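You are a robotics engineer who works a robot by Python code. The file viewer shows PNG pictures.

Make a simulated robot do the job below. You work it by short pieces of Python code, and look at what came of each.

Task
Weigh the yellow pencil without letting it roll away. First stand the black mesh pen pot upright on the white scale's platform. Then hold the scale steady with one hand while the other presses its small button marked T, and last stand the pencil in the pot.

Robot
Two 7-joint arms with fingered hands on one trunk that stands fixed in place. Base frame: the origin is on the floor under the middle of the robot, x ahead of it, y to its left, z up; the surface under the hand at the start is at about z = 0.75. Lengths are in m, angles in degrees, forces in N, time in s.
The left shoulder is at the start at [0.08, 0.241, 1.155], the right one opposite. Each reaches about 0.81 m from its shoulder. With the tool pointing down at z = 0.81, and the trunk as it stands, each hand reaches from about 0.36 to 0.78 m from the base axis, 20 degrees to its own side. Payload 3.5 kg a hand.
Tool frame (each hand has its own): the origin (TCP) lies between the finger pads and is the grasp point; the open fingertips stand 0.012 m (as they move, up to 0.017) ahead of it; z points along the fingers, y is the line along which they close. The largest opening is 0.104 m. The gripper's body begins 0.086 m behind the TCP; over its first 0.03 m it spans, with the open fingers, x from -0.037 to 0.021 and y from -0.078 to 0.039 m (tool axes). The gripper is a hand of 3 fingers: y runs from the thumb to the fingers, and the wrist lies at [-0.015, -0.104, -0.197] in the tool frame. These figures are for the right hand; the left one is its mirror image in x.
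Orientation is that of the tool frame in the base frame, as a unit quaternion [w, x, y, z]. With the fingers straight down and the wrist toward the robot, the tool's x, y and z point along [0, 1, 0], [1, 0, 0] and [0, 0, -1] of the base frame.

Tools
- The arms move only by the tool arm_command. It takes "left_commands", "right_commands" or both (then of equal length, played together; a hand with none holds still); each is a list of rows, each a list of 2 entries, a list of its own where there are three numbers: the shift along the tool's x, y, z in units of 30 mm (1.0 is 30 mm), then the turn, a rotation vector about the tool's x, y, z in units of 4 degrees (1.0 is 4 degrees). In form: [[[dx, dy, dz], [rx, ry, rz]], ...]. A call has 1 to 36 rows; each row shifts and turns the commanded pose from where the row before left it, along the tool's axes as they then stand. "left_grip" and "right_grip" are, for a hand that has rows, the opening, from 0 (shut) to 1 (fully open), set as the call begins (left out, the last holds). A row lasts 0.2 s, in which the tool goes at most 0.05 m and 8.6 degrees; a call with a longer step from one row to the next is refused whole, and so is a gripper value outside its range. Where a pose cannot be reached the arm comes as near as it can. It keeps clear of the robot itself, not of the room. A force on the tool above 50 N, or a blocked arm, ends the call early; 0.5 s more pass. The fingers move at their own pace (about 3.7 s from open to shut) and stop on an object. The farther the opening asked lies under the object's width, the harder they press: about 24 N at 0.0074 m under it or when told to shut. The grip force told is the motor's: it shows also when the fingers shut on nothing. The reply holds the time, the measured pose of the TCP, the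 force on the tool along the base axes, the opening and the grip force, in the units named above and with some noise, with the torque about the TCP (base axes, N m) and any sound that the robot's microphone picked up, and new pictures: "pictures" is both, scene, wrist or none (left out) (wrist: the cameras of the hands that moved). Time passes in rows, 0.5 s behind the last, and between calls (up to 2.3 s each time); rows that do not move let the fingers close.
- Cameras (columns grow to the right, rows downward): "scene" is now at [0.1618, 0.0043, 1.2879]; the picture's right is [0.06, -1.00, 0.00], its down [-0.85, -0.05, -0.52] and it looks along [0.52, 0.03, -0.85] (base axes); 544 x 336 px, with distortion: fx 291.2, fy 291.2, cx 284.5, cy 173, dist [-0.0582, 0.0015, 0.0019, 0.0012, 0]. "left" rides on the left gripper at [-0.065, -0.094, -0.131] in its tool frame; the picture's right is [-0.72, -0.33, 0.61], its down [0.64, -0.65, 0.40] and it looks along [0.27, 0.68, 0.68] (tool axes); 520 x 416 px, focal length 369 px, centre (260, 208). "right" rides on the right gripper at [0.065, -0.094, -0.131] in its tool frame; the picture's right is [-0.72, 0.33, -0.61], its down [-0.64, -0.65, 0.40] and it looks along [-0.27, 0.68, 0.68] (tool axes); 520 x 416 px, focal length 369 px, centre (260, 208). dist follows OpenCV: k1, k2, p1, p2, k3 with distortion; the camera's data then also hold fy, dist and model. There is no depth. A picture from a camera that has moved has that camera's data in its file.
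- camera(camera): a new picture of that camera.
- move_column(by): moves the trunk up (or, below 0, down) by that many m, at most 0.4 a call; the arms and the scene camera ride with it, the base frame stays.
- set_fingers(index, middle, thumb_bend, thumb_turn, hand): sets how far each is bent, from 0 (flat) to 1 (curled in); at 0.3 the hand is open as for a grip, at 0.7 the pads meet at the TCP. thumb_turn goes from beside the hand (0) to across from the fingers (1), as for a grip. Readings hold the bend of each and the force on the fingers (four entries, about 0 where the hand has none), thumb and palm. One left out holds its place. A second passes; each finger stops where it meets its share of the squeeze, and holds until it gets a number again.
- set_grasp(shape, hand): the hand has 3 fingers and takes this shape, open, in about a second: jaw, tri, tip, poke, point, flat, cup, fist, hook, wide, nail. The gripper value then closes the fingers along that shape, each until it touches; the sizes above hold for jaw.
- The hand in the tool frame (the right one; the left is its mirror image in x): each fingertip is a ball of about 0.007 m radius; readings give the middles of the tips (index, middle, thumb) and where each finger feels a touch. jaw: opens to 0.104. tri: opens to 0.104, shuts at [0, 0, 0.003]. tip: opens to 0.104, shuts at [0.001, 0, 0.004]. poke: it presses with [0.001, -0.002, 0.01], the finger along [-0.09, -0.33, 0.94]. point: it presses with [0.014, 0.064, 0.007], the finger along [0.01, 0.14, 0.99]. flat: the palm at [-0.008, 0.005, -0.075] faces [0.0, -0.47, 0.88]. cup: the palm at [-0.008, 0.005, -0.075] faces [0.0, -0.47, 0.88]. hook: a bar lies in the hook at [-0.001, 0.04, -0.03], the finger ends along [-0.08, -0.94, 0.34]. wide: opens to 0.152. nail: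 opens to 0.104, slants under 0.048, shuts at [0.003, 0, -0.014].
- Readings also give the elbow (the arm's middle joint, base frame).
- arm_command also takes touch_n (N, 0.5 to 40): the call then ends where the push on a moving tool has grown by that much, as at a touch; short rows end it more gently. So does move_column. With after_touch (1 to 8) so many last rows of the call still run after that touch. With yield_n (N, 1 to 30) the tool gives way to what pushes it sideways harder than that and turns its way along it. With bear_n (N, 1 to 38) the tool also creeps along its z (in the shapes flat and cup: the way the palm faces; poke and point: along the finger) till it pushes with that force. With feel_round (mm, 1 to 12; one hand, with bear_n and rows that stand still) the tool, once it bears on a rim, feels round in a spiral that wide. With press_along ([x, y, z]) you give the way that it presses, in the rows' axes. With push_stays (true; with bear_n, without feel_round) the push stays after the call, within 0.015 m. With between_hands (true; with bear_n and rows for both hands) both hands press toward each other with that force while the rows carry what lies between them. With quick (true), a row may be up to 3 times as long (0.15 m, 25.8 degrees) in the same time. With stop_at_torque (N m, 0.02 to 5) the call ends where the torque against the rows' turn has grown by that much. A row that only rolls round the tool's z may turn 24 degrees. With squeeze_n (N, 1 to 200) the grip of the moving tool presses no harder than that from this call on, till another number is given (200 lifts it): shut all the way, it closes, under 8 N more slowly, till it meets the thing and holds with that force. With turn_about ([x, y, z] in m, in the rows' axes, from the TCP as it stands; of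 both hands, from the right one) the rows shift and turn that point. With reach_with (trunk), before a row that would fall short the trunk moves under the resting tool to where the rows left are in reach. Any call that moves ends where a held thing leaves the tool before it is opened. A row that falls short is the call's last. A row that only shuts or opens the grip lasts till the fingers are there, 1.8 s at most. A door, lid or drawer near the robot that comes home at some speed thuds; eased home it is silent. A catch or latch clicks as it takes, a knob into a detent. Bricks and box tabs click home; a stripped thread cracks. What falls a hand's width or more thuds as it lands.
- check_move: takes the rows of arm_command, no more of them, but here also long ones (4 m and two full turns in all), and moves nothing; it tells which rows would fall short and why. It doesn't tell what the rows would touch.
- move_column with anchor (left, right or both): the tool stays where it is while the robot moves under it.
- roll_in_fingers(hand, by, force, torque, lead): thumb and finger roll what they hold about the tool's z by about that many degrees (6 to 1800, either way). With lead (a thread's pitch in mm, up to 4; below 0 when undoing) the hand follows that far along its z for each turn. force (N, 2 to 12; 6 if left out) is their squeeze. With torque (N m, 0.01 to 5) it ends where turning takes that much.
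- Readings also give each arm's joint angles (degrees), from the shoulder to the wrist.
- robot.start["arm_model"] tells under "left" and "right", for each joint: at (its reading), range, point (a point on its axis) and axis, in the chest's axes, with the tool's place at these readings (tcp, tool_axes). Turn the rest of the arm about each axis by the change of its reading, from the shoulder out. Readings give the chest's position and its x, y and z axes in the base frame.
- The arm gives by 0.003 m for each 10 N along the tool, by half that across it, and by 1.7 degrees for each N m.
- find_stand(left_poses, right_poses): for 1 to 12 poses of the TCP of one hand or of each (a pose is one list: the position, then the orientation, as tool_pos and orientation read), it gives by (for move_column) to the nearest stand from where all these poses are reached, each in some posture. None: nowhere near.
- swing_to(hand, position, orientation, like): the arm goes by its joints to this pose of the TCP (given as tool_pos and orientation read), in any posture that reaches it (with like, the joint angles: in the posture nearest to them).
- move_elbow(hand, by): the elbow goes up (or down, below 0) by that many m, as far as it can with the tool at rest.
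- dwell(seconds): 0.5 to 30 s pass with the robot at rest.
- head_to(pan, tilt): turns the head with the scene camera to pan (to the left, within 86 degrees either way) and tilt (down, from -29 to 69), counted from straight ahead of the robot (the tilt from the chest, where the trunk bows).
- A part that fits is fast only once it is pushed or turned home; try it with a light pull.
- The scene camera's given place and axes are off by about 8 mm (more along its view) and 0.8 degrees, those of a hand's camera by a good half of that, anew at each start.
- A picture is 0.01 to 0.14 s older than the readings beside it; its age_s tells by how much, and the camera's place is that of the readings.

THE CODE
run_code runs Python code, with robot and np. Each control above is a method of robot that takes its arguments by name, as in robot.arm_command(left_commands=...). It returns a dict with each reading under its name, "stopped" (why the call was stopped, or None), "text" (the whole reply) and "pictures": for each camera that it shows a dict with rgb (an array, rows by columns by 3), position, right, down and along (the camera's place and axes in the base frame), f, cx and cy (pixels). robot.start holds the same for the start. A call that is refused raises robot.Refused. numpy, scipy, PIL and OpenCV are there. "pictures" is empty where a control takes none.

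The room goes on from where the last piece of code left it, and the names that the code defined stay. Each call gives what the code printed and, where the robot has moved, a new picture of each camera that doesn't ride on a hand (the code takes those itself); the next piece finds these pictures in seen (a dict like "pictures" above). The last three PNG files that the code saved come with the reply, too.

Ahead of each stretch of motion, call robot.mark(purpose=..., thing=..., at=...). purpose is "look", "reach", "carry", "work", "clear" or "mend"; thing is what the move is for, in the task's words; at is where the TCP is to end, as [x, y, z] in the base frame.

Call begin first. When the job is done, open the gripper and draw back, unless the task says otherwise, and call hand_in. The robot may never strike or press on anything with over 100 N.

Request:
begin()

```text
The code runs in /workdir/runs/start0.
time: 0.0
left_tool_pos: [0.5094, 0.2749, 1.1512]
left_orientation: [0.0, 0.707, 0.707, -0.001]
left_ft_force: [-0.3, 0.2, 0.2]
left_ft_torque: [0.01, 0.0, 0.01]
left_gripper_width: 0.1035
left_gripper_force: 0.0
left_shape: jaw
left_bend: [0.3, 0.3, 0.3, 0.97]
left_finger forces: [0.0, 0.0, 0.0, 0.0, 0.0, 0.0]
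left_fingertips: [[-0.0061, 0.0579, 0.0035], [0.0104, 0.0591, 0.0042], [0.0007, -0.059, 0.0017]]
left_joint angles: [88.8, 45.4, -33.7, 109.8, 63.8, -115.2, 42.2]
left_elbow: [0.3068, 0.4455, 1.1366]
right_tool_pos: [0.5322, -0.1941, 1.0774]
right_orientation: [0.0, 0.707, 0.707, 0.0]
right_ft_force: [-0.6, -0.3, -0.8]
right_ft_torque: [-0.01, -0.05, -0.03]
right_gripper_width: 0.1037
right_gripper_force: 0.1
right_shape: jaw
right_bend: [0.3, 0.3, 0.3, 0.97]
right_finger forces: [0.1, 0.0, 0.1, 0.1, 0.0, 0.0]
right_fingertips: [[0.0056, 0.0572, 0.0022], [-0.0109, 0.0588, 0.0041], [0.0, -0.0592, 0.0019]]
right_joint angles: [80.3, 34.3, -39.8, 112.7, 50.7, -112.4, 49.7]
right_elbow: [0.3302, -0.3976, 1.0905]
trunk travel left (down, up): [-0.253, 0.501]
chest position: [0.0596, 0.0013, 1.1575]
chest axes: [[0.9857, -0.0002, -0.1684], [0.0002, 1.0, 0.0], [0.1684, 0.0, 0.9857]]
head pan, tilt: [3.3, 58.5]
at 0 s; pictures: scene
```

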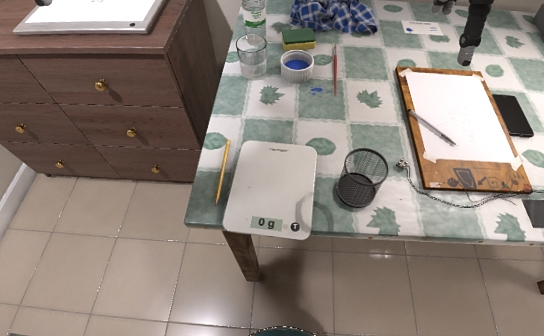

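```python
import cv2
from PIL import Image
print(robot.start.keys())
print(robot.start['text'])
print(robot.start['arm_model'])
s=robot.start['pictures']['scene']
print({k:v for k,v in s.items() if k!='rgb'})
def save(p,name,scale=2,crop=None):
    im=p['rgb'] if isinstance(p,dict) else p
    im=np.asarray(im).astype(np.uint8)
    if crop: im=im[crop[1]:crop[3],crop[0]:crop[2]]
    im=cv2.resize(im,None,fx=scale,fy=scale,interpolation=cv2.INTER_CUBIC)
    Image.fromarray(im).save(name)
save(s,'a.png',5,(180,110,420,260))
l=robot.camera(camera='left'); r=robot.camera(camera='right')
print(l.keys(), l['text'])
save(l['pictures']['left'],'l.png',2);save(r['pictures']['right'],'r.png',2)
```

```text
dict_keys(['stopped', 'text', 'time', 'left_tool_pos', 'left_orientation', 'left_ft_force', 'left_ft_torque', 'left_gripper_width', 'left_gripper_force', 'left_shape', 'left_bend', 'left_finger forces', 'left_fingertips', 'left_joint angles', 'left_elbow', 'right_tool_pos', 'right_orientation', 'right_ft_force', 'right_ft_torque', 'right_gripper_width', 'right_gripper_force', 'right_shape', 'right_bend', 'right_finger forces', 'right_fingertips', 'right_joint angles', 'right_elbow', 'trunk travel left (down, up)', 'chest position', 'chest axes', 'head pan, tilt', 'pictures', 'arm_model'])
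time: 0.0
left_tool_pos: [0.5094, 0.2749, 1.1512]
left_orientation: [0.0, 0.707, 0.707, -0.001]
left_ft_force: [-0.3, 0.2, 0.2]
left_ft_torque: [0.01, 0.0, 0.01]
left_gripper_width: 0.1035
left_gripper_force: 0.0
left_shape: jaw
left_bend: [0.3, 0.3, 0.3, 0.97]
left_finger forces: [0.0, 0.0, 0.0, 0.0, 0.0, 0.0]
left_fingertips: [[-0.0061, 0.0579, 0.0035], [0.0104, 0.0591, 0.0042], [0.0007, -0.059, 0.0017]]
left_joint angles: [88.8, 45.4, -33.7, 109.8, 63.8, -115.2, 42.2]
left_elbow: [0.3068, 0.4455, 1.1366]
right_tool_pos: [0.5322, -0.1941, 1.0774]
right_orientation: [0.0, 0.707, 0.707, 0.0]
right_ft_force: [-0.6, -0.3, -0.8]
right_ft_torque: [-0.01, -0.05, -0.03]
right_gripper_width: 0.1037
right_gripper_force: 0.1
right_shape: jaw
right_bend: [0.3, 0.3, 0.3, 0.97]
right_finger forces: [0.1, 0.0, 0.1, 0.1, 0.0, 0.0]
right_fingertips: [[0.0056, 0.0572, 0.0022], [-0.0109, 0.0588, 0.0041], [0.0, -0.0592, 0.0019]]
right_joint angles: [80.3, 34.3, -39.8, 112.7, 50.7, -112.4, 49.7]
right_elbow: [0.3302, -0.3976, 1.0905]
trunk travel left (down, up): [-0.253, 0.501]
chest position: [0.0596, 0.0013, 1.1575]
chest axes: [[0.9857, -0.0002, -0.1684], [0.0002, 1.0, 0.0], [0.1684, 0.0, 0.9857]]
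head pan, tilt: [3.3, 58.5]
{'left': {'at': [88.81, 45.44, -33.72, 109.83, 63.79, -115.17, 42.22], 'range': [[-66.0, 170.0], [-23.0, 147.0], [-147.0, 147.0], [2.0, 144.0], [-164.0, 164.0], [-115.0, 115.0], [-172.0, 172.0]], 'point': [[0.02, 0.1735, 0.0], [0.02, 0.2405, 0.0], [0.0835, 0.305, -0.0013], [0.2434, 0.4442, 0.0193], [0.2798, 0.4055, 0.0964], [0.3082, 0.2904, 0.2439], [0.3482, 0.2904, 0.2062]], 'axis': [[0.0, -1.0, 0.0], [0.0207, 0.0, 0.9998], [-0.7014, -0.7126, 0.0145], [0.5811, -0.5835, -0.5673], [-0.1502, 0.6082, -0.7795], [-0.461, -0.7405, -0.489], [-0.7277, 0.0001, 0.6859]], 'slides': [False, False, False, False, False, False, False], 'tcp': [0.4444, 0.2753, 0.0671], 'tool_axes': [[0.0001, 1.0, 0.0], [0.9857, -0.0001, 0.1683], [0.1683, 0.0, -0.9857]]}, 'right': {'at': [80.35, 34.33, -39.8, 112.71, 50.7, -112.4, 49.68], 'range': [[-66.0, 170.0], [-23.0, 147.0], [-147.0, 147.0], [2.0, 144.0], [-164.0, 164.0], [-115.0, 115.0], [-172.0, 172.0]], 'point': [[0.02, -0.1735, 0.0], [0.02, -0.2405, 0.0], [0.0937, -0.2916, -0.0125], [0.2795, -0.3954, -0.0218], [0.3183, -0.3417, 0.0443], [0.3434, -0.2081, 0.1761], [0.3834, -0.2082, 0.1384]], 'axis': [[0.0, -1.0, 0.0], [-0.1677, 0.0, -0.9858], [0.8141, -0.564, -0.1385], [-0.3198, -0.6344, 0.7038], [0.133, 0.7054, 0.6963], [0.5233, -0.6466, 0.5551], [0.7275, -0.0001, -0.6861]], 'slides': [False, False, False, False, False, False, False], 'tcp': [0.4795, -0.1931, -0.0007], 'tool_axes': [[-0.0004, 1.0, -0.0006], [0.9858, 0.0005, 0.1682], [0.1682, -0.0005, -0.9858]]}}
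{'position': array([0.1618, 0.0043, 1.2879]), 'right': array([ 0.058 , -0.9983,  0.    ]), 'down': array([-0.8514, -0.0494, -0.5221]), 'along': array([ 0.5212,  0.0303, -0.8529]), 'f': 291.2, 'cx': 284.5, 'cy': 173.0, 'fy': 291.2, 'dist': array([-0.0582,  0.0015,  0.0019,  0.0012,  0.    ]), 'model': 'radial', 'age_s': 0.02}
dict_keys(['stopped', 'text', 'taken', 'pictures']) taken
at 0 s; pictures: a.png, l.png, r.png
```

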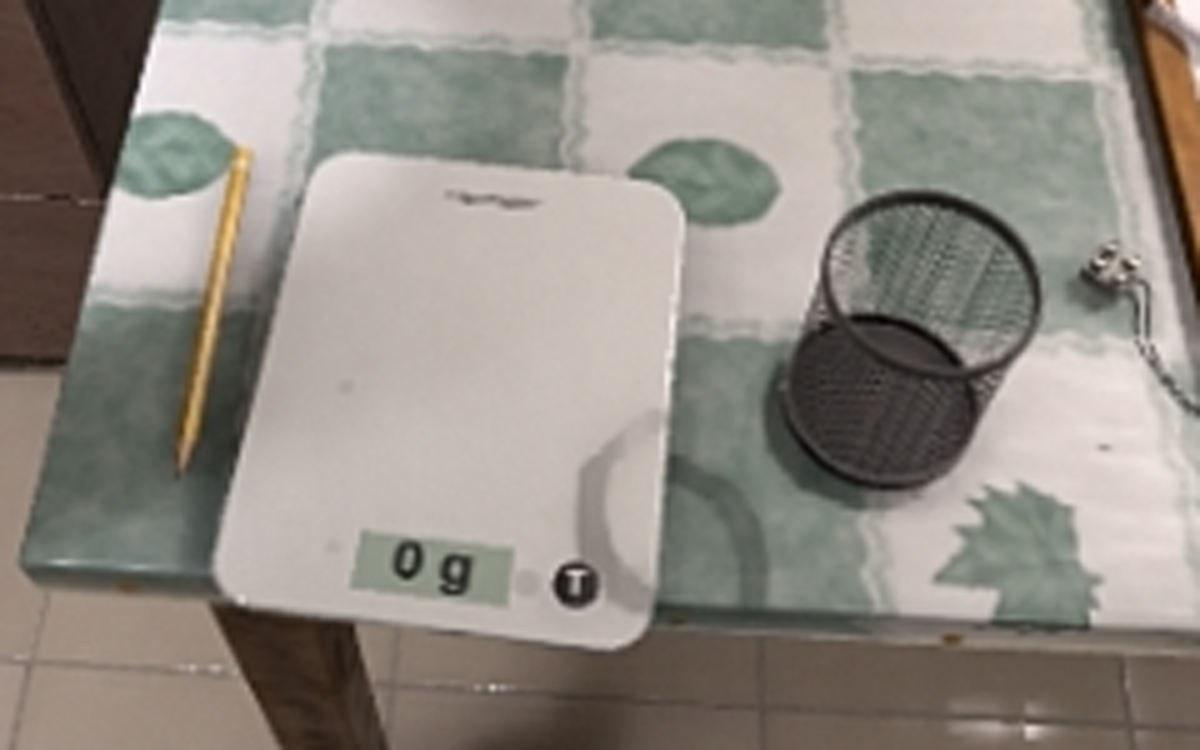

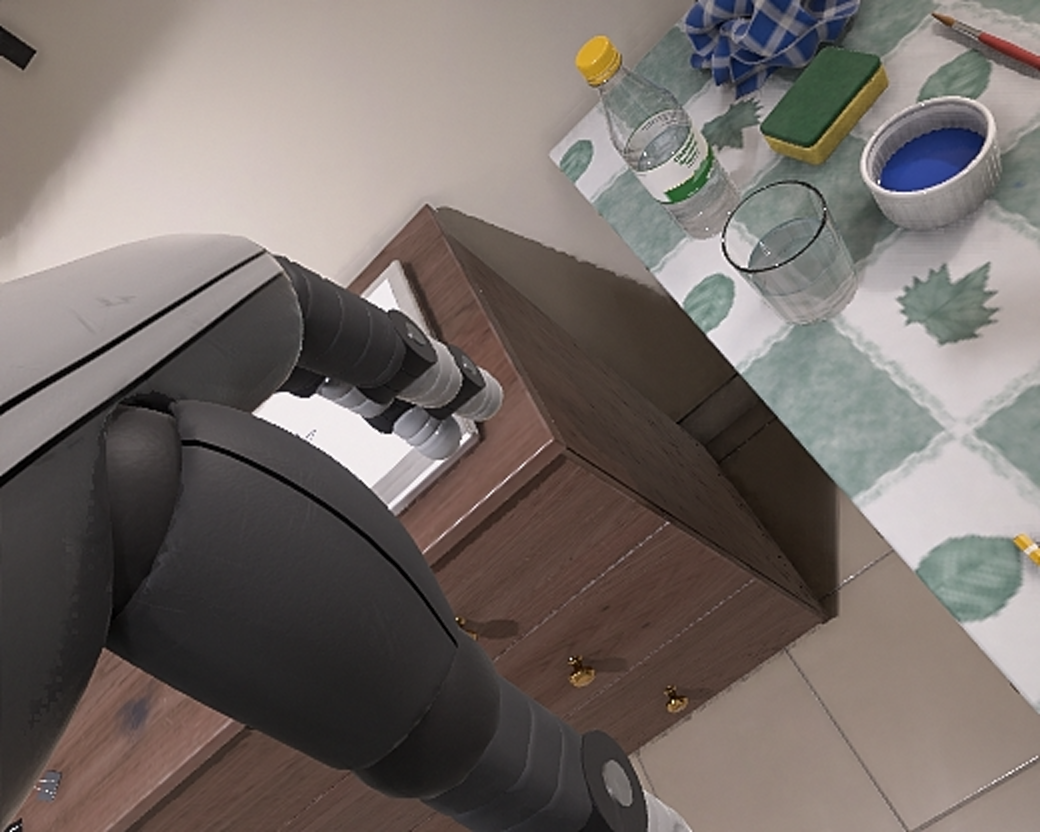

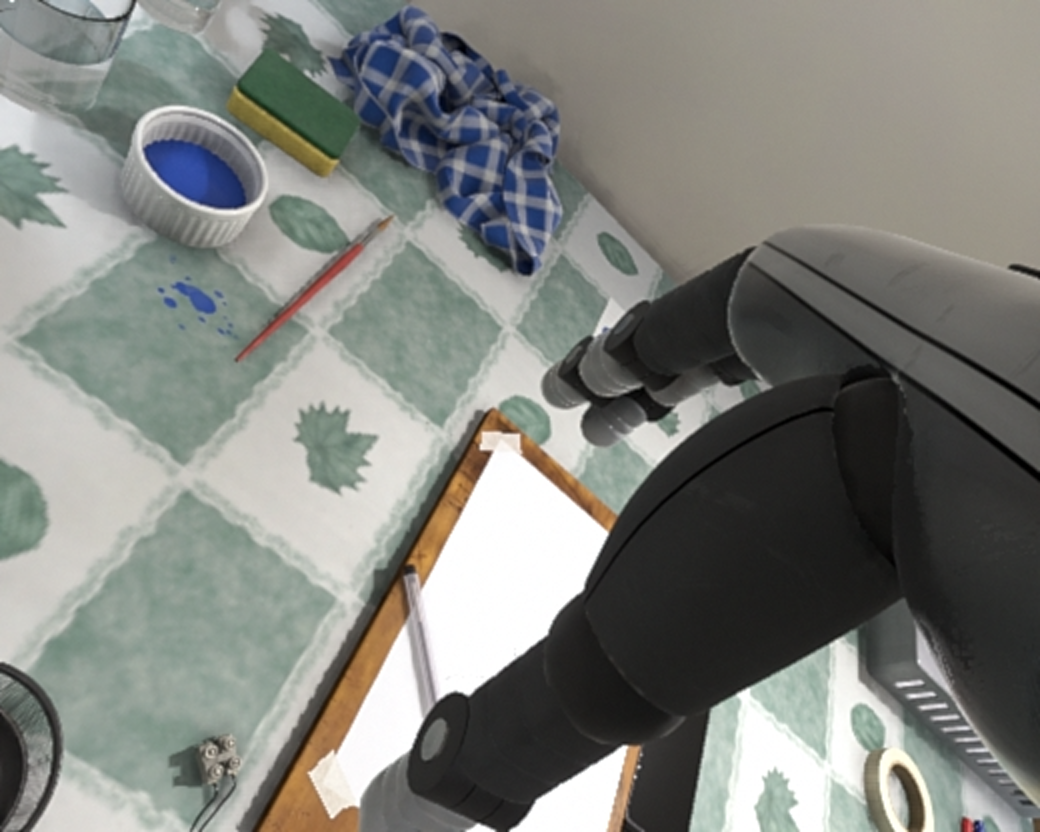

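```python
from scipy.spatial.transform import Rotation as Rot
from scipy.optimize import least_squares
np.set_printoptions(precision=4,suppress=True,linewidth=150)
S0=s; L0=l['pictures']['left']; R0=r['pictures']['right']
for p in (L0,R0): print({k:v for k,v in p.items() if k!='rgb'})
def Kd(p):
    K=np.array([[p['f'],0,p['cx']],[0,p.get('fy',p['f']),p['cy']],[0,0,1.]])
    d=np.array(p.get('dist',np.zeros(5)),float)
    return K,d
def Rc(p):
    return np.array([p['right'],p['down'],p['along']]).T
def ray(p,u,v):
    K,d=Kd(p)
    xy=cv2.undistortPoints(np.array([[[u,v]]],float),K,d)[0,0]
    w=Rc(p)@np.array([xy[0],xy[1],1.]); return np.array(p['position']),w/np.linalg.norm(w)
def onz(p,u,v,z):
    o,w=ray(p,u,v); return o+w*(z-o[2])/w[2]
def proj(p,X):
    K,d=Kd(p); X=np.atleast_2d(X).astype(float)
    Xc=(X-np.array(p['position']))@Rc(p)
    return cv2.projectPoints(Xc,np.zeros(3),np.zeros(3),K,d)[0].reshape(-1,2)
def tri(obs):
    A=np.zeros((3,3));b=np.zeros(3);rs=[ray(*o) for o in obs]
    for o,w in rs:
        M=np.eye(3)-np.outer(w,w);A+=M;b+=M@o
    X=np.linalg.solve(A,b)
    return X,[round(float(np.linalg.norm(np.cross(X-o,w))),4) for o,w in rs]
def grid(p,name,crop,scale,step=10,pts=None):
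    im=np.asarray(p['rgb']).astype(np.uint8)[crop[1]:crop[3],crop[0]:crop[2]]
    im=cv2.resize(im,None,fx=scale,fy=scale,interpolation=cv2.INTER_CUBIC).copy()
    for u in range((crop[0]//step+1)*step,crop[2],step):
        x=int((u-crop[0]+.5)*scale); cv2.line(im,(x,0),(x,8),(255,0,0),1); cv2.putText(im,str(u),(x-12,20),0,0.4,(255,0,0),1)
    for v in range((crop[1]//step+1)*step,crop[3],step):
        y=int((v-crop[1]+.5)*scale); cv2.line(im,(0,y),(8,y),(255,0,0),1); cv2.putText(im,str(v),(10,y+4),0,0.4,(255,0,0),1)
    if pts is not None:
        for u,v in pts:
            cv2.circle(im,(int((u-crop[0]+.5)*scale),int((v-crop[1]+.5)*scale)),2,(255,0,255),-1)
    Image.fromarray(im).save(name)
grid(S0,'a.png',(200,0,460,190),5,20)
```

```text
{'position': array([0.4163, 0.2107, 1.2812]), 'right': array([-0.3259, -0.7196, -0.6131]), 'down': array([-0.6536,  0.6401, -0.4039]), 'along': array([ 0.6831,  0.2691, -0.6789]), 'f': 368.8, 'cx': 260.0, 'cy': 208.0, 'age_s': 0.035}
{'position': array([ 0.4405, -0.1272,  1.2075]), 'right': array([ 0.3266, -0.7195,  0.6128]), 'down': array([-0.6533, -0.6405, -0.4037]), 'along': array([ 0.683 , -0.2685, -0.6793]), 'f': 368.8, 'cx': 260.0, 'cy': 208.0, 'age_s': 0.031}
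at 0 s; pictures: a.png
```

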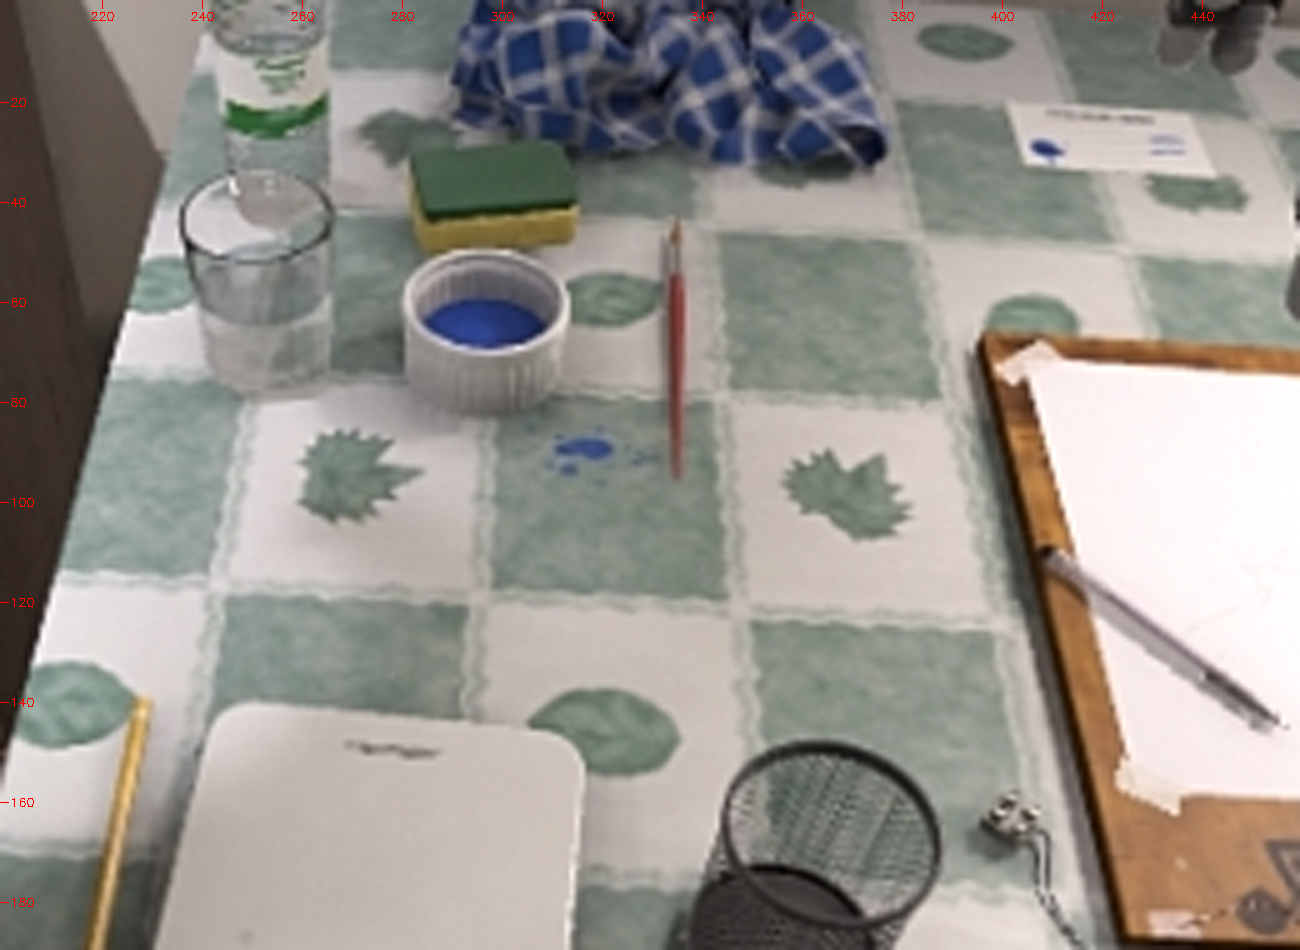

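```python
def sc(x,y,c=(200,0),k=5): return (c[0]+x/k-.5,c[1]+y/k-.5)
def h(x,y): return (x/2-.5,y/2-.5)
F={'blob':[(S0,*sc(585,448)),(R0,*h(199,299))],
'brushend':[(S0,*sc(676,479)),(R0,*h(237,360))],
'brushtip':[(S0,*sc(678,218)),(R0,*h(394,216)),(L0,*h(932,14))],
'x1':[(S0,*sc(738,611)),(R0,*h(181,473))],
'x2':[(S0,*sc(727,397)),(R0,*h(316,334))],
'x3':[(S0,*sc(218,587)),(L0,*h(958,432))],
'maple1':[(S0,*sc(350,476)),(L0,*h(950,302))],
'maple2':[(S0,*sc(848,497)),(R0,*h(333,447))],
'pencil':[(S0,*sc(143,698)),(L0,*h(1018,538))],
'leaf':[(S0,*sc(72,704)),(L0,*h(970,577))],
'pend':[(S0,*sc(1014,814)),(R0,*h(219,758))],
'board':[(S0,*sc(984,333)),(R0,*h(494,408))],
'mapletip':[(S0,*sc(425,472)),(L0,*h(991,262)),(R0,*h(20,145))],
}
for k,o in F.items(): print(k,*tri(o),[onz(*oo,0.75)[:2] for oo in o])
grid(S0,'a.png',(320,135,400,220),12,10)
grid(S0,'b.png',(205,130,330,250),9,10)
```

```text
blob [ 0.7976 -0.0472  0.7153] [0.0032, 0.0032] [array([ 0.7559, -0.0461]), array([ 0.7749, -0.0504])]
brushend [ 0.7769 -0.0976  0.7142] [0.0035, 0.0035] [array([ 0.7356, -0.0935]), array([ 0.755 , -0.0972])]
brushtip [ 0.9881 -0.1079  0.7429] [0.0086, 0.0043, 0.0053] [array([ 0.9626, -0.1032]), array([ 0.9861, -0.1069]), array([ 0.9865, -0.1091])]
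x1 [ 0.6738 -0.1236  0.7225] [0.0042, 0.0042] [array([ 0.646 , -0.1205]), array([ 0.6631, -0.1205])]
x2 [ 0.8399 -0.1281  0.7209] [0.004, 0.004] [array([ 0.8013, -0.1237]), array([ 0.8192, -0.1252])]
x3 [0.6628 0.1373 0.7345] [0.0022, 0.0022] [array([0.6467, 0.1349]), array([0.6574, 0.1378])]
maple1 [0.7442 0.0753 0.739 ] [0.0046, 0.0046] [array([0.7276, 0.0765]), array([0.7415, 0.0746])]
maple2 [ 0.7747 -0.1948  0.708 ] [0.0029, 0.0029] [array([ 0.7284, -0.1824]), array([ 0.7483, -0.1869])]
pencil [0.5797 0.1607 0.7466] [0.0015, 0.0015] [array([0.5758, 0.1607]), array([0.5797, 0.1599])]
leaf [0.5789 0.1968 0.7396] [0.0005, 0.0005] [array([0.5706, 0.1935]), array([0.5761, 0.1967])]
pend [ 0.5443 -0.2427  0.7358] [0.0016, 0.0016] [array([ 0.534 , -0.2378]), array([ 0.5418, -0.2378])]
board [ 0.9341 -0.2992  0.6999] [0.0017, 0.0017] [array([ 0.8673, -0.2746]), array([ 0.8863, -0.2811])]
mapletip [0.7179 0.0499 0.7959] [0.0272, 0.0012, 0.0264] [array([0.7327, 0.0375]), array([0.7469, 0.0359]), array([0.7798, 0.0934])]
at 0 s; pictures: a.png, b.png
```

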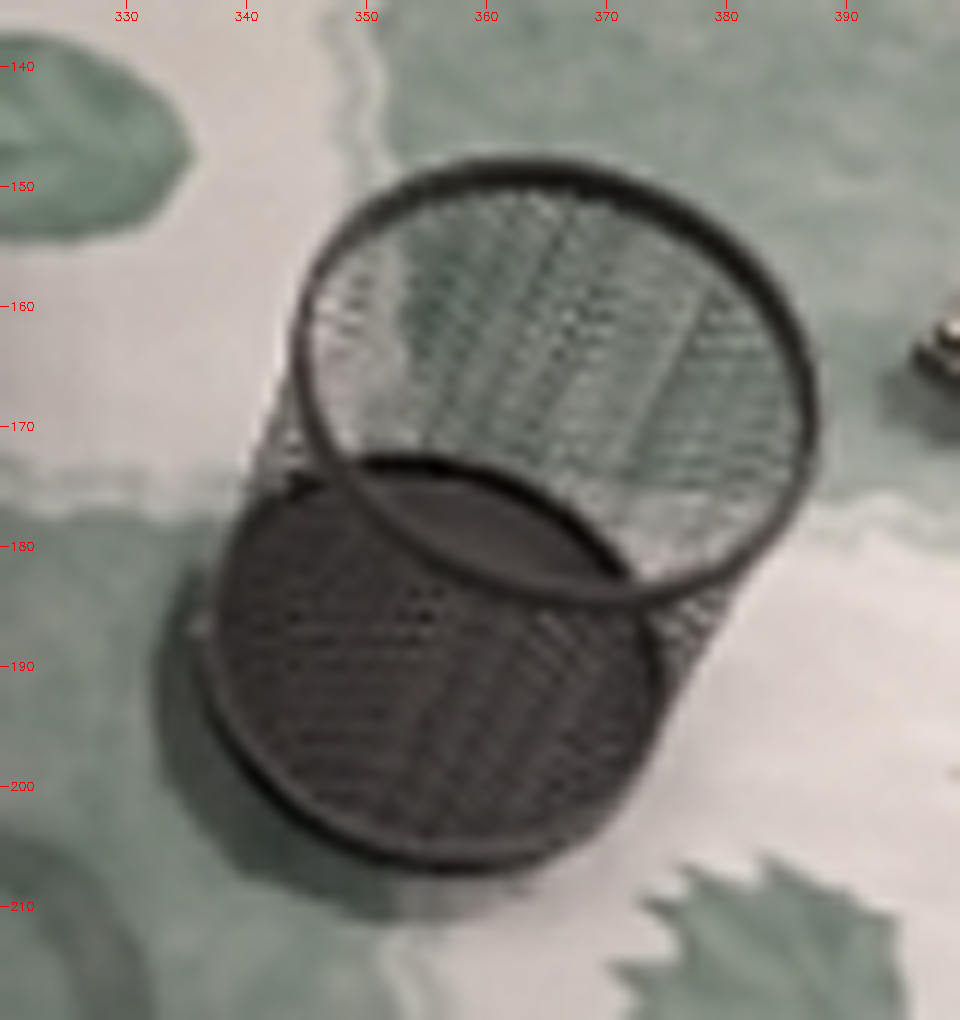

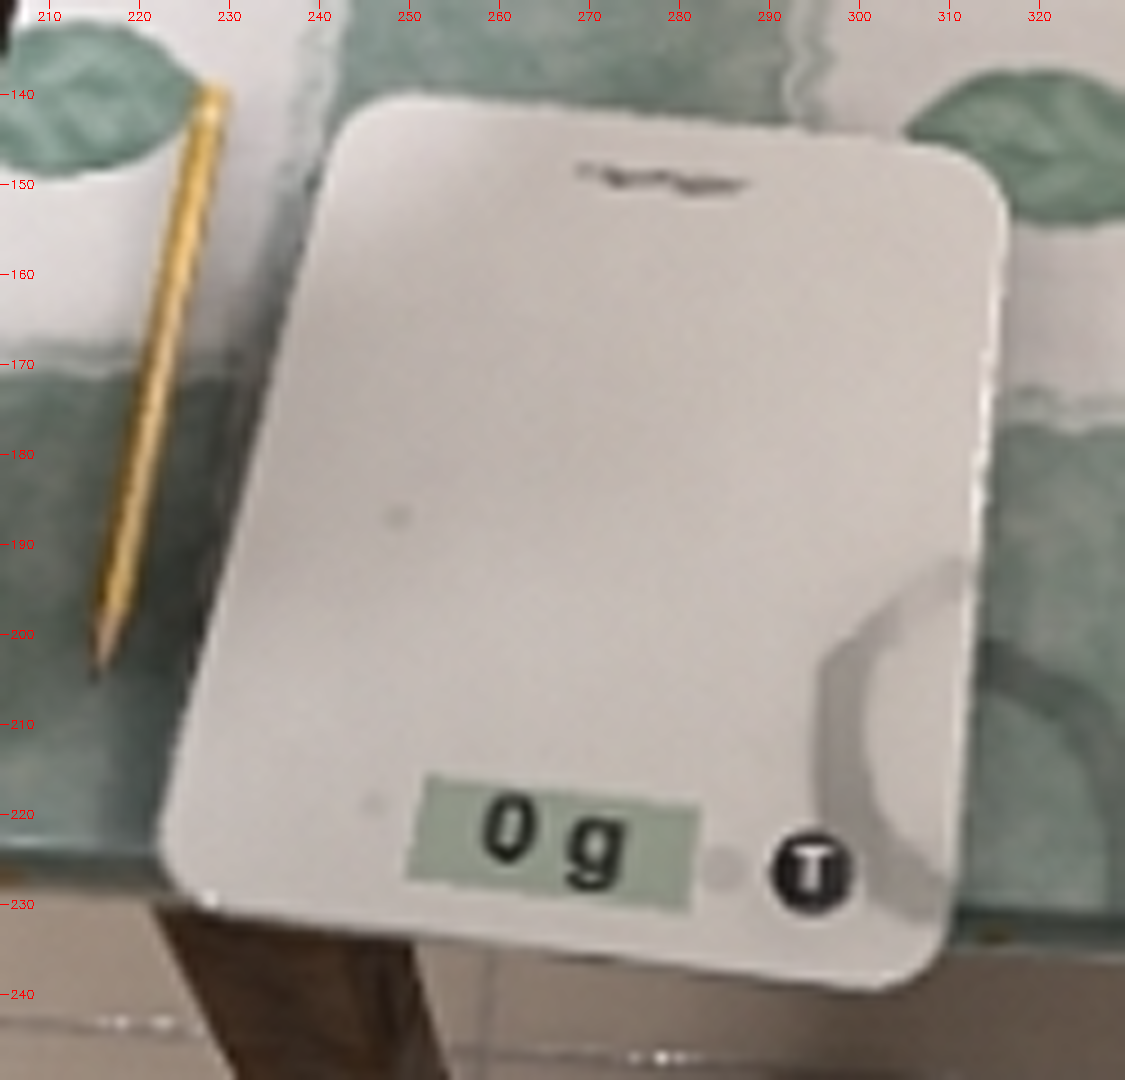

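```python
def q2R(q): return Rot.from_quat([q[1],q[2],q[3],q[0]]).as_matrix()
def R2q(R):
    q=Rot.from_matrix(R).as_quat(); return [float(q[3]),float(q[0]),float(q[1]),float(q[2])]
def tips(rd,hand):
    return np.array(rd[hand+'_tool_pos'])+np.array(rd[hand+'_fingertips'])@q2R(rd[hand+'_orientation']).T
st=robot.start
print(proj(S0,tips(st,'right')),proj(R0,tips(st,'right')),proj(L0,tips(st,'left')))
grid(S0,'a.png',(420,0,500,75),12,10,proj(S0,tips(st,'right')))
grid(R0,'r.png',(255,150,345,235),10,10,proj(R0,tips(st,'right')))
grid(L0,'l.png',(180,155,270,240),10,10,proj(L0,tips(st,'left')))
```

```text
[[437.2771   2.4266]
 [447.7677   3.9583]
 [464.9003  53.0447]] [[280.6759 199.8375]
 [299.2976 217.7602]
 [197.1056 420.7834]] [[243.9412 194.7005]
 [224.1167 212.3128]
 [324.8588 413.2604]]
at 0 s; pictures: a.png, r.png, l.png
```

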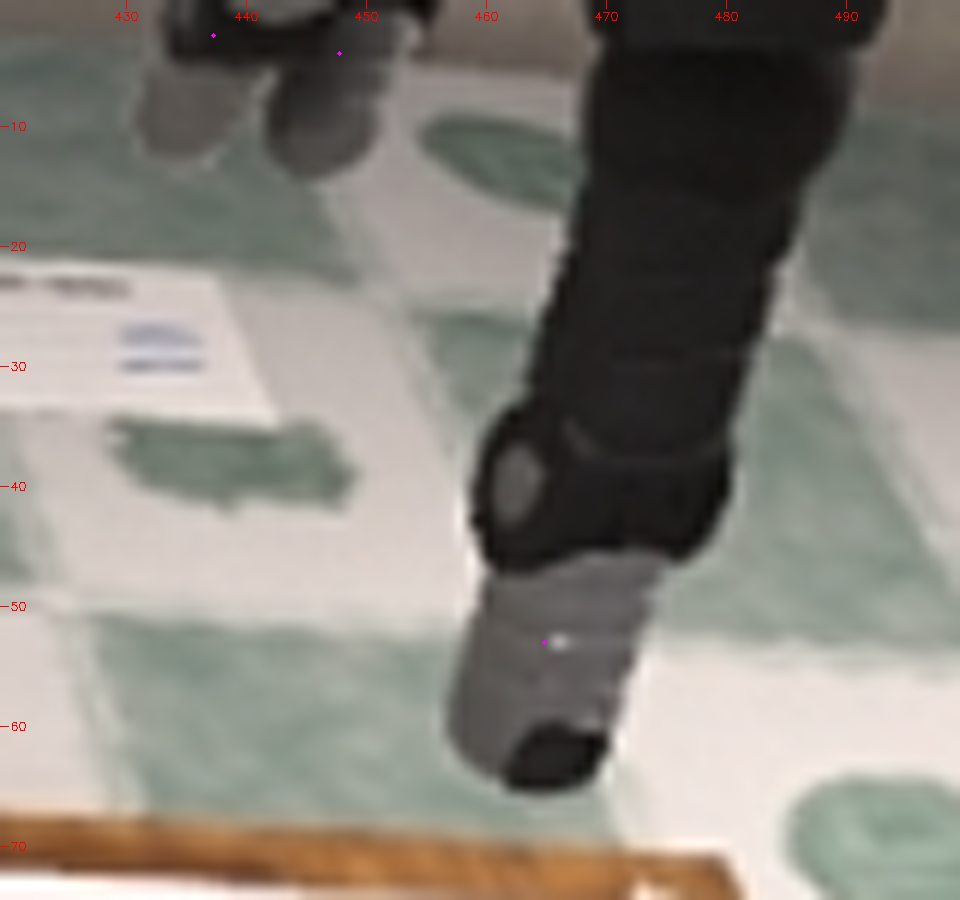

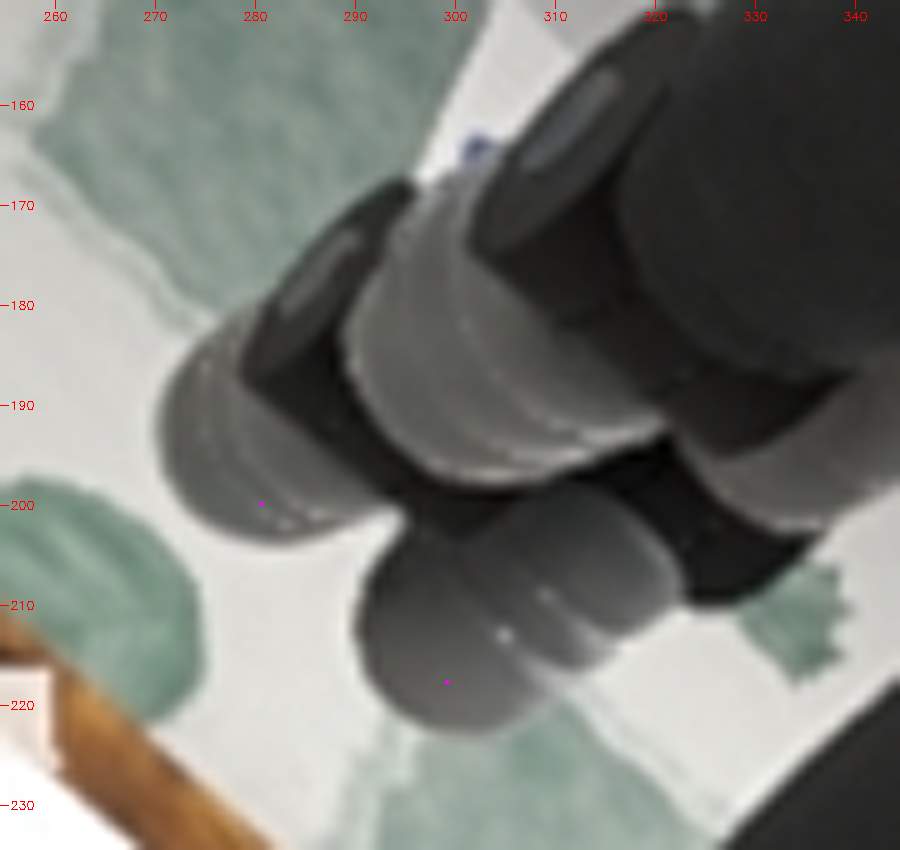

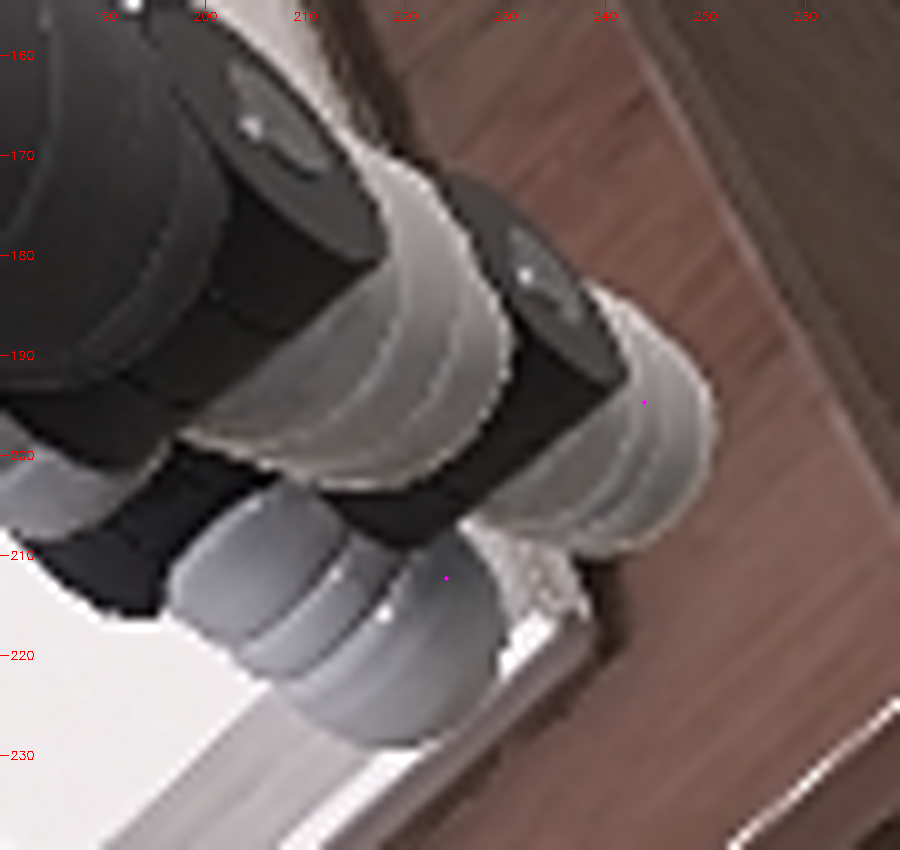

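```python
CAL={'scene':np.zeros(6),'left':np.zeros(6),'right':np.zeros(6)}
S0['cam']='scene';L0['cam']='left';R0['cam']='right'
def cor(p,cal=None):
    c=(cal or CAL)[p['cam']]
    R=Rc(p); U,_,Vt=np.linalg.svd(R); R=U@Vt
    R2=R@Rot.from_rotvec(c[3:]).as_matrix()
    q=dict(p); q['position']=np.array(p['position'])+R@c[:3]; q['right'],q['down'],q['along']=R2.T
    return q
KNOWN=[]  # (pic,u,v,X,sigma)
tr=tips(st,'right');tl=tips(st,'left')
KNOWN+=[(S0,434.7,8.8,tr[0],1.),(S0,445.8,10.2,tr[1],1.),(S0,463.3,59.7,tr[2],1.2),(R0,281.7,192.5,tr[0],1.5),(R0,301.3,211.8,tr[1],1.5),(L0,239,198,tl[0],1.5),(L0,218.5,217.8,tl[1],1.5)]
FEAT=[(F[k],0.0) for k in ['blob','x1','x2','x3','maple1','maple2','leaf']]+[(F['mapletip'][:2],0.0)]+[(F[k],None) for k in ['brushend','brushtip','pencil','pend','board']]
ZT=0.75
ZPRI=(0.75,0.01)
def BA(verbose=True):
    global CAL,ZT
    names=['scene','left','right']
    def res(x):
        cal={n:x[6*i:6*i+6] for i,n in enumerate(names)}; zt=x[18]
        cache={}
        def C(p):
            if id(p) not in cache: cache[id(p)]=cor(p,cal)
            return cache[id(p)]
        r=[]
        for i,n in enumerate(names):
            k=1 if n=='scene' else 0.6
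            r+=list(cal[n][:3]/(np.array([.005,.005,.008])*k))+list(cal[n][3:]/(np.radians(.55)*k))
        r.append((zt-ZPRI[0])/ZPRI[1])
        for p,u,v,X,sg in KNOWN: r+=list((proj(C(p),X)[0]-[u,v])/sg)
        for obs,hh in FEAT:
            oc=[(C(p),u,v) for p,u,v in obs]
            if hh is None: X=tri(oc)[0]
            else:
                P=[onz(*o,zt+hh) for o in oc]; w=np.array([(o[0]['f']/np.linalg.norm(Pi-o[0]['position']))**2 for o,Pi in zip(oc,P)])
                X=(w[:,None]*np.array(P)).sum(0)/w.sum()
            for p,u,v in oc: r+=list((proj(p,X)[0]-[u,v])/0.7)
        return np.array(r)
    x0=np.concatenate([CAL[n] for n in names]+[[ZT]])
    o=least_squares(res,x0,loss='soft_l1',f_scale=2,x_scale=0.005)
    CAL={n:o.x[6*i:6*i+6] for i,n in enumerate(names)}; ZT=o.x[18]
    cov=np.linalg.inv(o.jac.T@o.jac)
    if verbose:
        for n in names: print(n,CAL[n][:3]*1000,np.degrees(CAL[n][3:]))
        print('ZT',ZT,np.sqrt(cov[18,18]),'rms',np.sqrt(np.mean(o.fun[19:]**2)),'known',o.fun[19:19+2*len(KNOWN)].round(1))
BA()
def ortho(p,xr,yr,z,res=0.001):
    xs=np.arange(xr[1],xr[0],-res); ys=np.arange(yr[1],yr[0],-res)
    X,Y=np.meshgrid(xs,ys,indexing='ij')
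    P=np.stack([X.ravel(),Y.ravel(),np.full(X.size,z)],1)
    pc=cor(p)
    K,d=Kd(pc); Xc=(P-pc['position'])@Rc(pc); x=Xc[:,0]/Xc[:,2]; y=Xc[:,1]/Xc[:,2]; r2=x*x+y*y
    k=1+d[0]*r2+d[1]*r2*r2
    u=K[0,0]*(x*k+2*d[2]*x*y+d[3]*(r2+2*x*x))+K[0,2]; v=K[1,1]*(y*k+d[2]*(r2+2*y*y)+2*d[3]*x*y)+K[1,2]
    u[Xc[:,2]<=0]=-100
    return cv2.remap(np.asarray(p['rgb']).astype(np.uint8),u.reshape(X.shape).astype(np.float32),v.reshape(X.shape).astype(np.float32),cv2.INTER_CUBIC)
def automatch(pa,pb,xr,yr,hh=0.0,win=25,srch=12,stepm=30,thr=0.88,excl=None):
    z=ZT+hh
    A=ortho(pa,xr,yr,z);B=ortho(pb,xr,yr,z)
    ga=cv2.GaussianBlur(cv2.cvtColor(A,cv2.COLOR_RGB2GRAY).astype(np.float32),(0,0),1.2);gb=cv2.GaussianBlur(cv2.cvtColor(B,cv2.COLOR_RGB2GRAY).astype(np.float32),(0,0),1.2)
    ev=cv2.cornerMinEigenVal(ga,2*win+1)
    out=[]
    m=win+srch
    for i in range(m,ga.shape[0]-m,stepm):
        for j in range(m,ga.shape[1]-m,stepm):
            Xa=np.array([xr[1]-i*.001,yr[1]-j*.001,z])
            if excl and excl(Xa): continue
            t=ga[i-win:i+win+1,j-win:j+win+1]; b=gb[i-m:i+m+1,j-m:j+m+1]
            if t.min()<45 or b.min()<35 or ev[i,j]<3: continue
            c=cv2.matchTemplate(b,t,cv2.TM_CCOEFF_NORMED); _,mx,_,(jj,ii)=cv2.minMaxLoc(c)
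            if mx<thr or ii in(0,2*srch) or jj in (0,2*srch): continue
            di=ii-srch+.5*(c[ii-1,jj]-c[ii+1,jj])/(c[ii-1,jj]-2*mx+c[ii+1,jj]); dj=jj-srch+.5*(c[ii,jj-1]-c[ii,jj+1])/(c[ii,jj-1]-2*mx+c[ii,jj+1])
            Xb=Xa-[di*.001,dj*.001,0]
            out.append(([(pa,*proj(cor(pa),Xa)[0]),(pb,*proj(cor(pb),Xb)[0])],hh,Xa,(round(di,1),round(dj,1)),round(mx,2)))
    return out
ims=[ortho(p,(0.33,1.0),(-0.35,0.3),ZT) for p in (S0,L0,R0)]
Image.fromarray(np.hstack(ims)).save('a.png')
```

```text
scene [-1.9804 -3.8209 -4.0423] [0.3327 0.215  0.0729]
left [ 2.1027 -2.479   7.3459] [-0.0315  0.0804  0.1849]
right [-0.8878  4.1067 -2.7213] [ 0.1114 -0.0195 -0.0428]
ZT 0.7498045063762093 0.005496316147766296 rms 0.3871449789689392 known [ 0.7 -0.1 -0.1  0.  -0.5 -0.3  0.3  0.7 -0.6 -0.3 -0.   0.4  0.1 -0.7]
at 0 s; pictures: a.png
```

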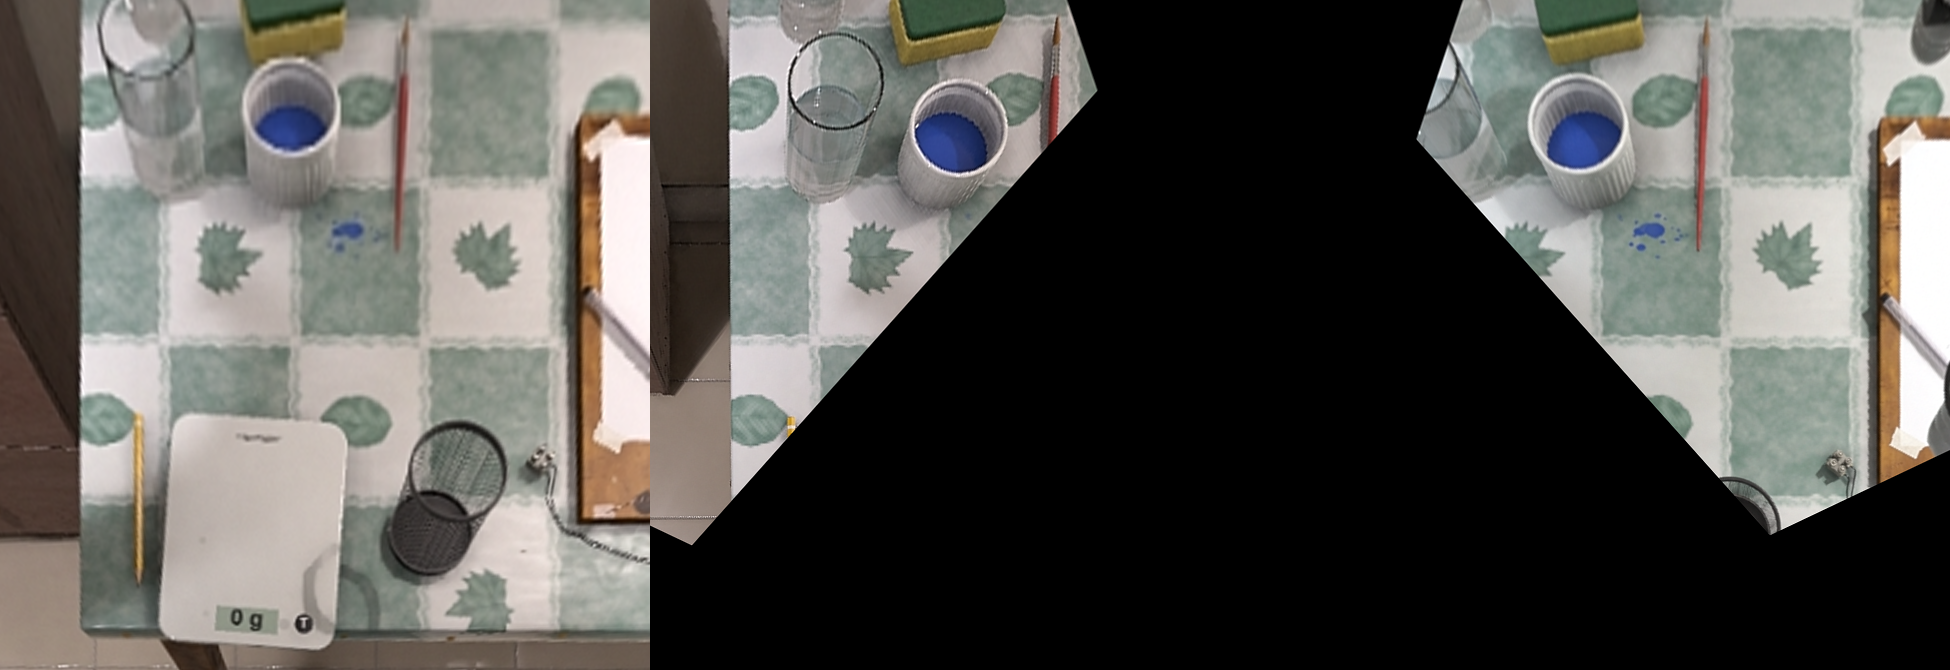

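```python
def a12(x,y): return (320+x/12-.5,135+y/12-.5)
def b9(x,y): return (205+x/9-.5,130+y/9-.5)
rimS=[a12(*p) for p in [(530,172),(420,188),(335,250),(301,345),(325,440),(400,530),(500,582),(610,598),(720,572),(790,505),(811,420),(785,320),(720,240),(630,188)]]
botS=[a12(*p) for p in [(200,690),(245,775),(320,843),(400,873),(460,878),(530,866),(600,825)]]
rimR=[h(*p) for p in [(5,668),(35,688),(55,725),(59,765),(50,805),(35,830)]]
def circ(P):
    P=np.array(P)[:,:2]
    o=least_squares(lambda x:np.linalg.norm(P-x[:2],axis=1)-x[2],[*P.mean(0),.04]);return o.x,np.std(o.fun)
Sc=cor(S0)
print('bottom',circ([onz(Sc,*p,ZT+.001) for p in botS]))
for z in (.83,.84,.845,.85,.855,.86):
    c,e=circ([onz(Sc,*p,z) for p in rimS]); print(z,c,e,[round(np.linalg.norm(onz(cor(R0),*p,z)[:2]-c[:2])-c[2],4) for p in rimR])
for z in (.765,.77,.775):
    print(z)
    for n,p in dict(T=(811,872),l1=(322,180),l2=(165,810),r1=(1008,230),r2=(955,900),f1=(430,93),f2=(910,141),n1=(230,912),n2=(860,988)).items(): print(' ',n,onz(Sc,*b9(*p),z))
print('pencil',onz(Sc,*b9(212,88),ZT+.004),onz(Sc,*b9(96,682),ZT+.004))
print('edge',onz(Sc,*b9(20,845),ZT),onz(Sc,*b9(1100,915),ZT))
```

```text
bottom (array([ 0.4642, -0.1281,  0.0403]), np.float64(0.00021194124846475975))
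0.83 [ 0.4748 -0.1334  0.0407] 0.00028662670892471435 [np.float64(-0.0075), np.float64(-0.0094), np.float64(-0.0101), np.float64(-0.0073), np.float64(-0.0029), np.float64(-0.0006)]
0.84 [ 0.4681 -0.1304  0.0398] 0.00028044064431823507 [np.float64(-0.0027), np.float64(-0.0033), np.float64(-0.0037), np.float64(-0.0023), np.float64(0.0002), np.float64(0.0011)]
0.845 [ 0.4647 -0.1289  0.0394] 0.0002773476120150011 [np.float64(-0.0001), np.float64(-0.0002), np.float64(-0.0006), np.float64(0.0004), np.float64(0.002), np.float64(0.0024)]
0.85 [ 0.4614 -0.1274  0.0389] 0.00027425457971176186 [np.float64(0.0025), np.float64(0.0029), np.float64(0.0026), np.float64(0.0031), np.float64(0.004), np.float64(0.0038)]
0.855 [ 0.458  -0.1259  0.0385] 0.0002711615474085113 [np.float64(0.0053), np.float64(0.006), np.float64(0.0058), np.float64(0.0059), np.float64(0.0062), np.float64(0.0054)]
0.86 [ 0.4546 -0.1244  0.038 ] 0.0002680685151052765 [np.float64(0.0081), np.float64(0.0092), np.float64(0.009), np.float64(0.0088), np.float64(0.0085), np.float64(0.0072)]
0.765
  T [ 0.3708 -0.003   0.765 ]
  l1 [0.5467 0.1259 0.765 ]
  l2 [0.3769 0.1372 0.765 ]
  r1 [ 0.541  -0.0454  0.765 ]
  r2 [ 0.3662 -0.0337  0.765 ]
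  f1 [0.5756 0.102  0.765 ]
  f2 [ 0.5671 -0.0208  0.765 ]
  n1 [0.3547 0.1196 0.765 ]
  n2 [ 0.3458 -0.0141  0.765 ]
0.77
  T [ 0.3688 -0.0029  0.77  ]
  l1 [0.543  0.1248 0.77  ]
  l2 [0.3749 0.136  0.77  ]
  r1 [ 0.5374 -0.0449  0.77  ]
  r2 [ 0.3643 -0.0333  0.77  ]
  f1 [0.5717 0.1011 0.77  ]
  f2 [ 0.5633 -0.0205  0.77  ]
  n1 [0.3529 0.1185 0.77  ]
  n2 [ 0.3441 -0.0139  0.77  ]
0.775
  T [ 0.3669 -0.0028  0.775 ]
  l1 [0.5394 0.1236 0.775 ]
  l2 [0.3729 0.1347 0.775 ]
  r1 [ 0.5338 -0.0444  0.775 ]
  r2 [ 0.3624 -0.0329  0.775 ]
  f1 [0.5678 0.1002 0.775 ]
  f2 [ 0.5595 -0.0203  0.775 ]
  n1 [0.3511 0.1175 0.775 ]
  n2 [ 0.3423 -0.0137  0.775 ]
pencil [0.583  0.1614 0.7538] [0.4115 0.1608 0.7538]
edge [0.3729 0.1719 0.7498] [ 0.3703 -0.0664  0.7498]
at 0 s; pictures: none, as the robot has not moved
```

```python
from scipy.spatial.transform import Slerp
from scipy.interpolate import PchipInterpolator
RD=np.array([[0,1,0],[1,0,0],[0,0,-1.]]).T
def Rz(a): return Rot.from_euler('z',a,degrees=True).as_matrix()
def Rx(a): return Rot.from_euler('x',a,degrees=True).as_matrix()
def Ry(a): return Rot.from_euler('y',a,degrees=True).as_matrix()
def down(yaw): return Rz(yaw)@RD
CMD={hd:(np.array(st[hd+'_tool_pos']),q2R(st[hd+'_orientation'])) for hd in('left','right')}
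LAST=st
def rows_of(start,poses):
    p,R=start; rows=[]
    for p2,R2 in poses:
        rows.append([(R.T@(np.array(p2)-p)/0.03).tolist(),(np.degrees(Rot.from_matrix(R.T@R2).as_rotvec())/4).tolist()]); p,R=np.array(p2),R2
    return rows
def path(start,wps,v=0.035,w=7.0,n=None):
    P=[np.array(start[0])]+[np.array(a,float) for a,b in wps]; Rs=[start[1]]+[b for a,b in wps]
    d=[max(np.linalg.norm(P[i+1]-P[i])/v,np.degrees(Rot.from_matrix(Rs[i].T@Rs[i+1]).magnitude())/w,1e-3) for i in range(len(wps))]
    T=np.concatenate([[0],np.cumsum(d)])
    if n is None: n=int(np.ceil(T[-1]))+2
    vel=np.minimum(1,np.minimum(np.arange(1,n+1),np.arange(n,0,-1))/3.); t=np.cumsum(vel)/vel.sum()*T[-1]; t[-1]=T[-1]
    f=PchipInterpolator(T,np.array(P)); sl=Slerp(T,Rot.from_matrix(np.array(Rs)))
    return [(f(x),sl(x).as_matrix()) for x in t]
def show(rd,hands=('left','right')):
    print('t',rd.get('time'),'stopped:',rd['stopped'])
    for hd in hands:
        e=np.degrees(Rot.from_matrix(q2R(rd[hd+'_orientation'])@CMD[hd][1].T).as_rotvec())
        print(hd,'pos',rd[hd+'_tool_pos'],'cmd',CMD[hd][0],'roterr',e.round(1),'F',rd[hd+'_ft_force'],'w',rd[hd+'_gripper_width'],'gf',rd[hd+'_gripper_force'],'ff',rd[hd+'_finger forces'],'\n   q',rd[hd+'_joint angles'],'elbow',rd[hd+'_elbow'],'tips',rd[hd+'_fingertips'])
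    for k in rd:
        if k not in st: print('  ',k,rd[k])
def sync(rd,hd): CMD[hd]=(np.array(rd[hd+'_tool_pos']),q2R(rd[hd+'_orientation']))
def go(left=None,right=None,**kw):
    global LAST
    ps={k:list(v) for k,v in (('left',left),('right',right)) if v is not None}
    n=max(len(v) for v in ps.values())
    for k in ps: ps[k]+= [ps[k][-1]]*(n-len(ps[k]))
    rd=robot.arm_command(**{k+'_commands':rows_of(CMD[k],v) for k,v in ps.items()},**kw)
    for k,v in ps.items():
        CMD[k]=(np.array(v[-1][0]),v[-1][1])
        if rd['stopped'] or 'bear_n' in kw: sync(rd,k)
    for c,p in rd['pictures'].items(): p['cam']=c
    LAST=rd; show(rd,ps.keys()); return rd
def chk(hd,poses,start=None):
    o=robot.check_move(**{hd+'_commands':rows_of(start or CMD[hd],poses)}); print(o['text'])
def pic(c):
    p=robot.camera(camera=c)['pictures'][c]; p['cam']=c; return p
POT=np.array([0.4645,-0.1285])
chk('right',[([*POT,.90],down(50)),([*POT,.825],down(50)),([*POT,.87],down(50)),([.48,.044,.87],down(50)),([.48,.044,.845],down(50)),([.48,.044,.90],down(50)),([.369,-.003,.88],down(70)),([.369,-.003,.78],down(70))])
chk('left',[([.40,.14,.88],down(-70)),([.38,.12,.78],down(-70)),([.38,.12,.78],down(-90)),([.46,.161,.745],down(-90)),([.46,.161,.9],down(-90))])
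```

```text
every row is in reach
right fingertips at the last pose, as now bent (base frame): [[0.384, 0.054, 0.777], [0.4, 0.049, 0.776], [0.35, -0.058, 0.778]]
every row is in reach
left fingertips at the last pose, as now bent (base frame): [[0.455, 0.104, 0.896], [0.472, 0.103, 0.895], [0.461, 0.221, 0.897]]
at 0 s; pictures: scene
```

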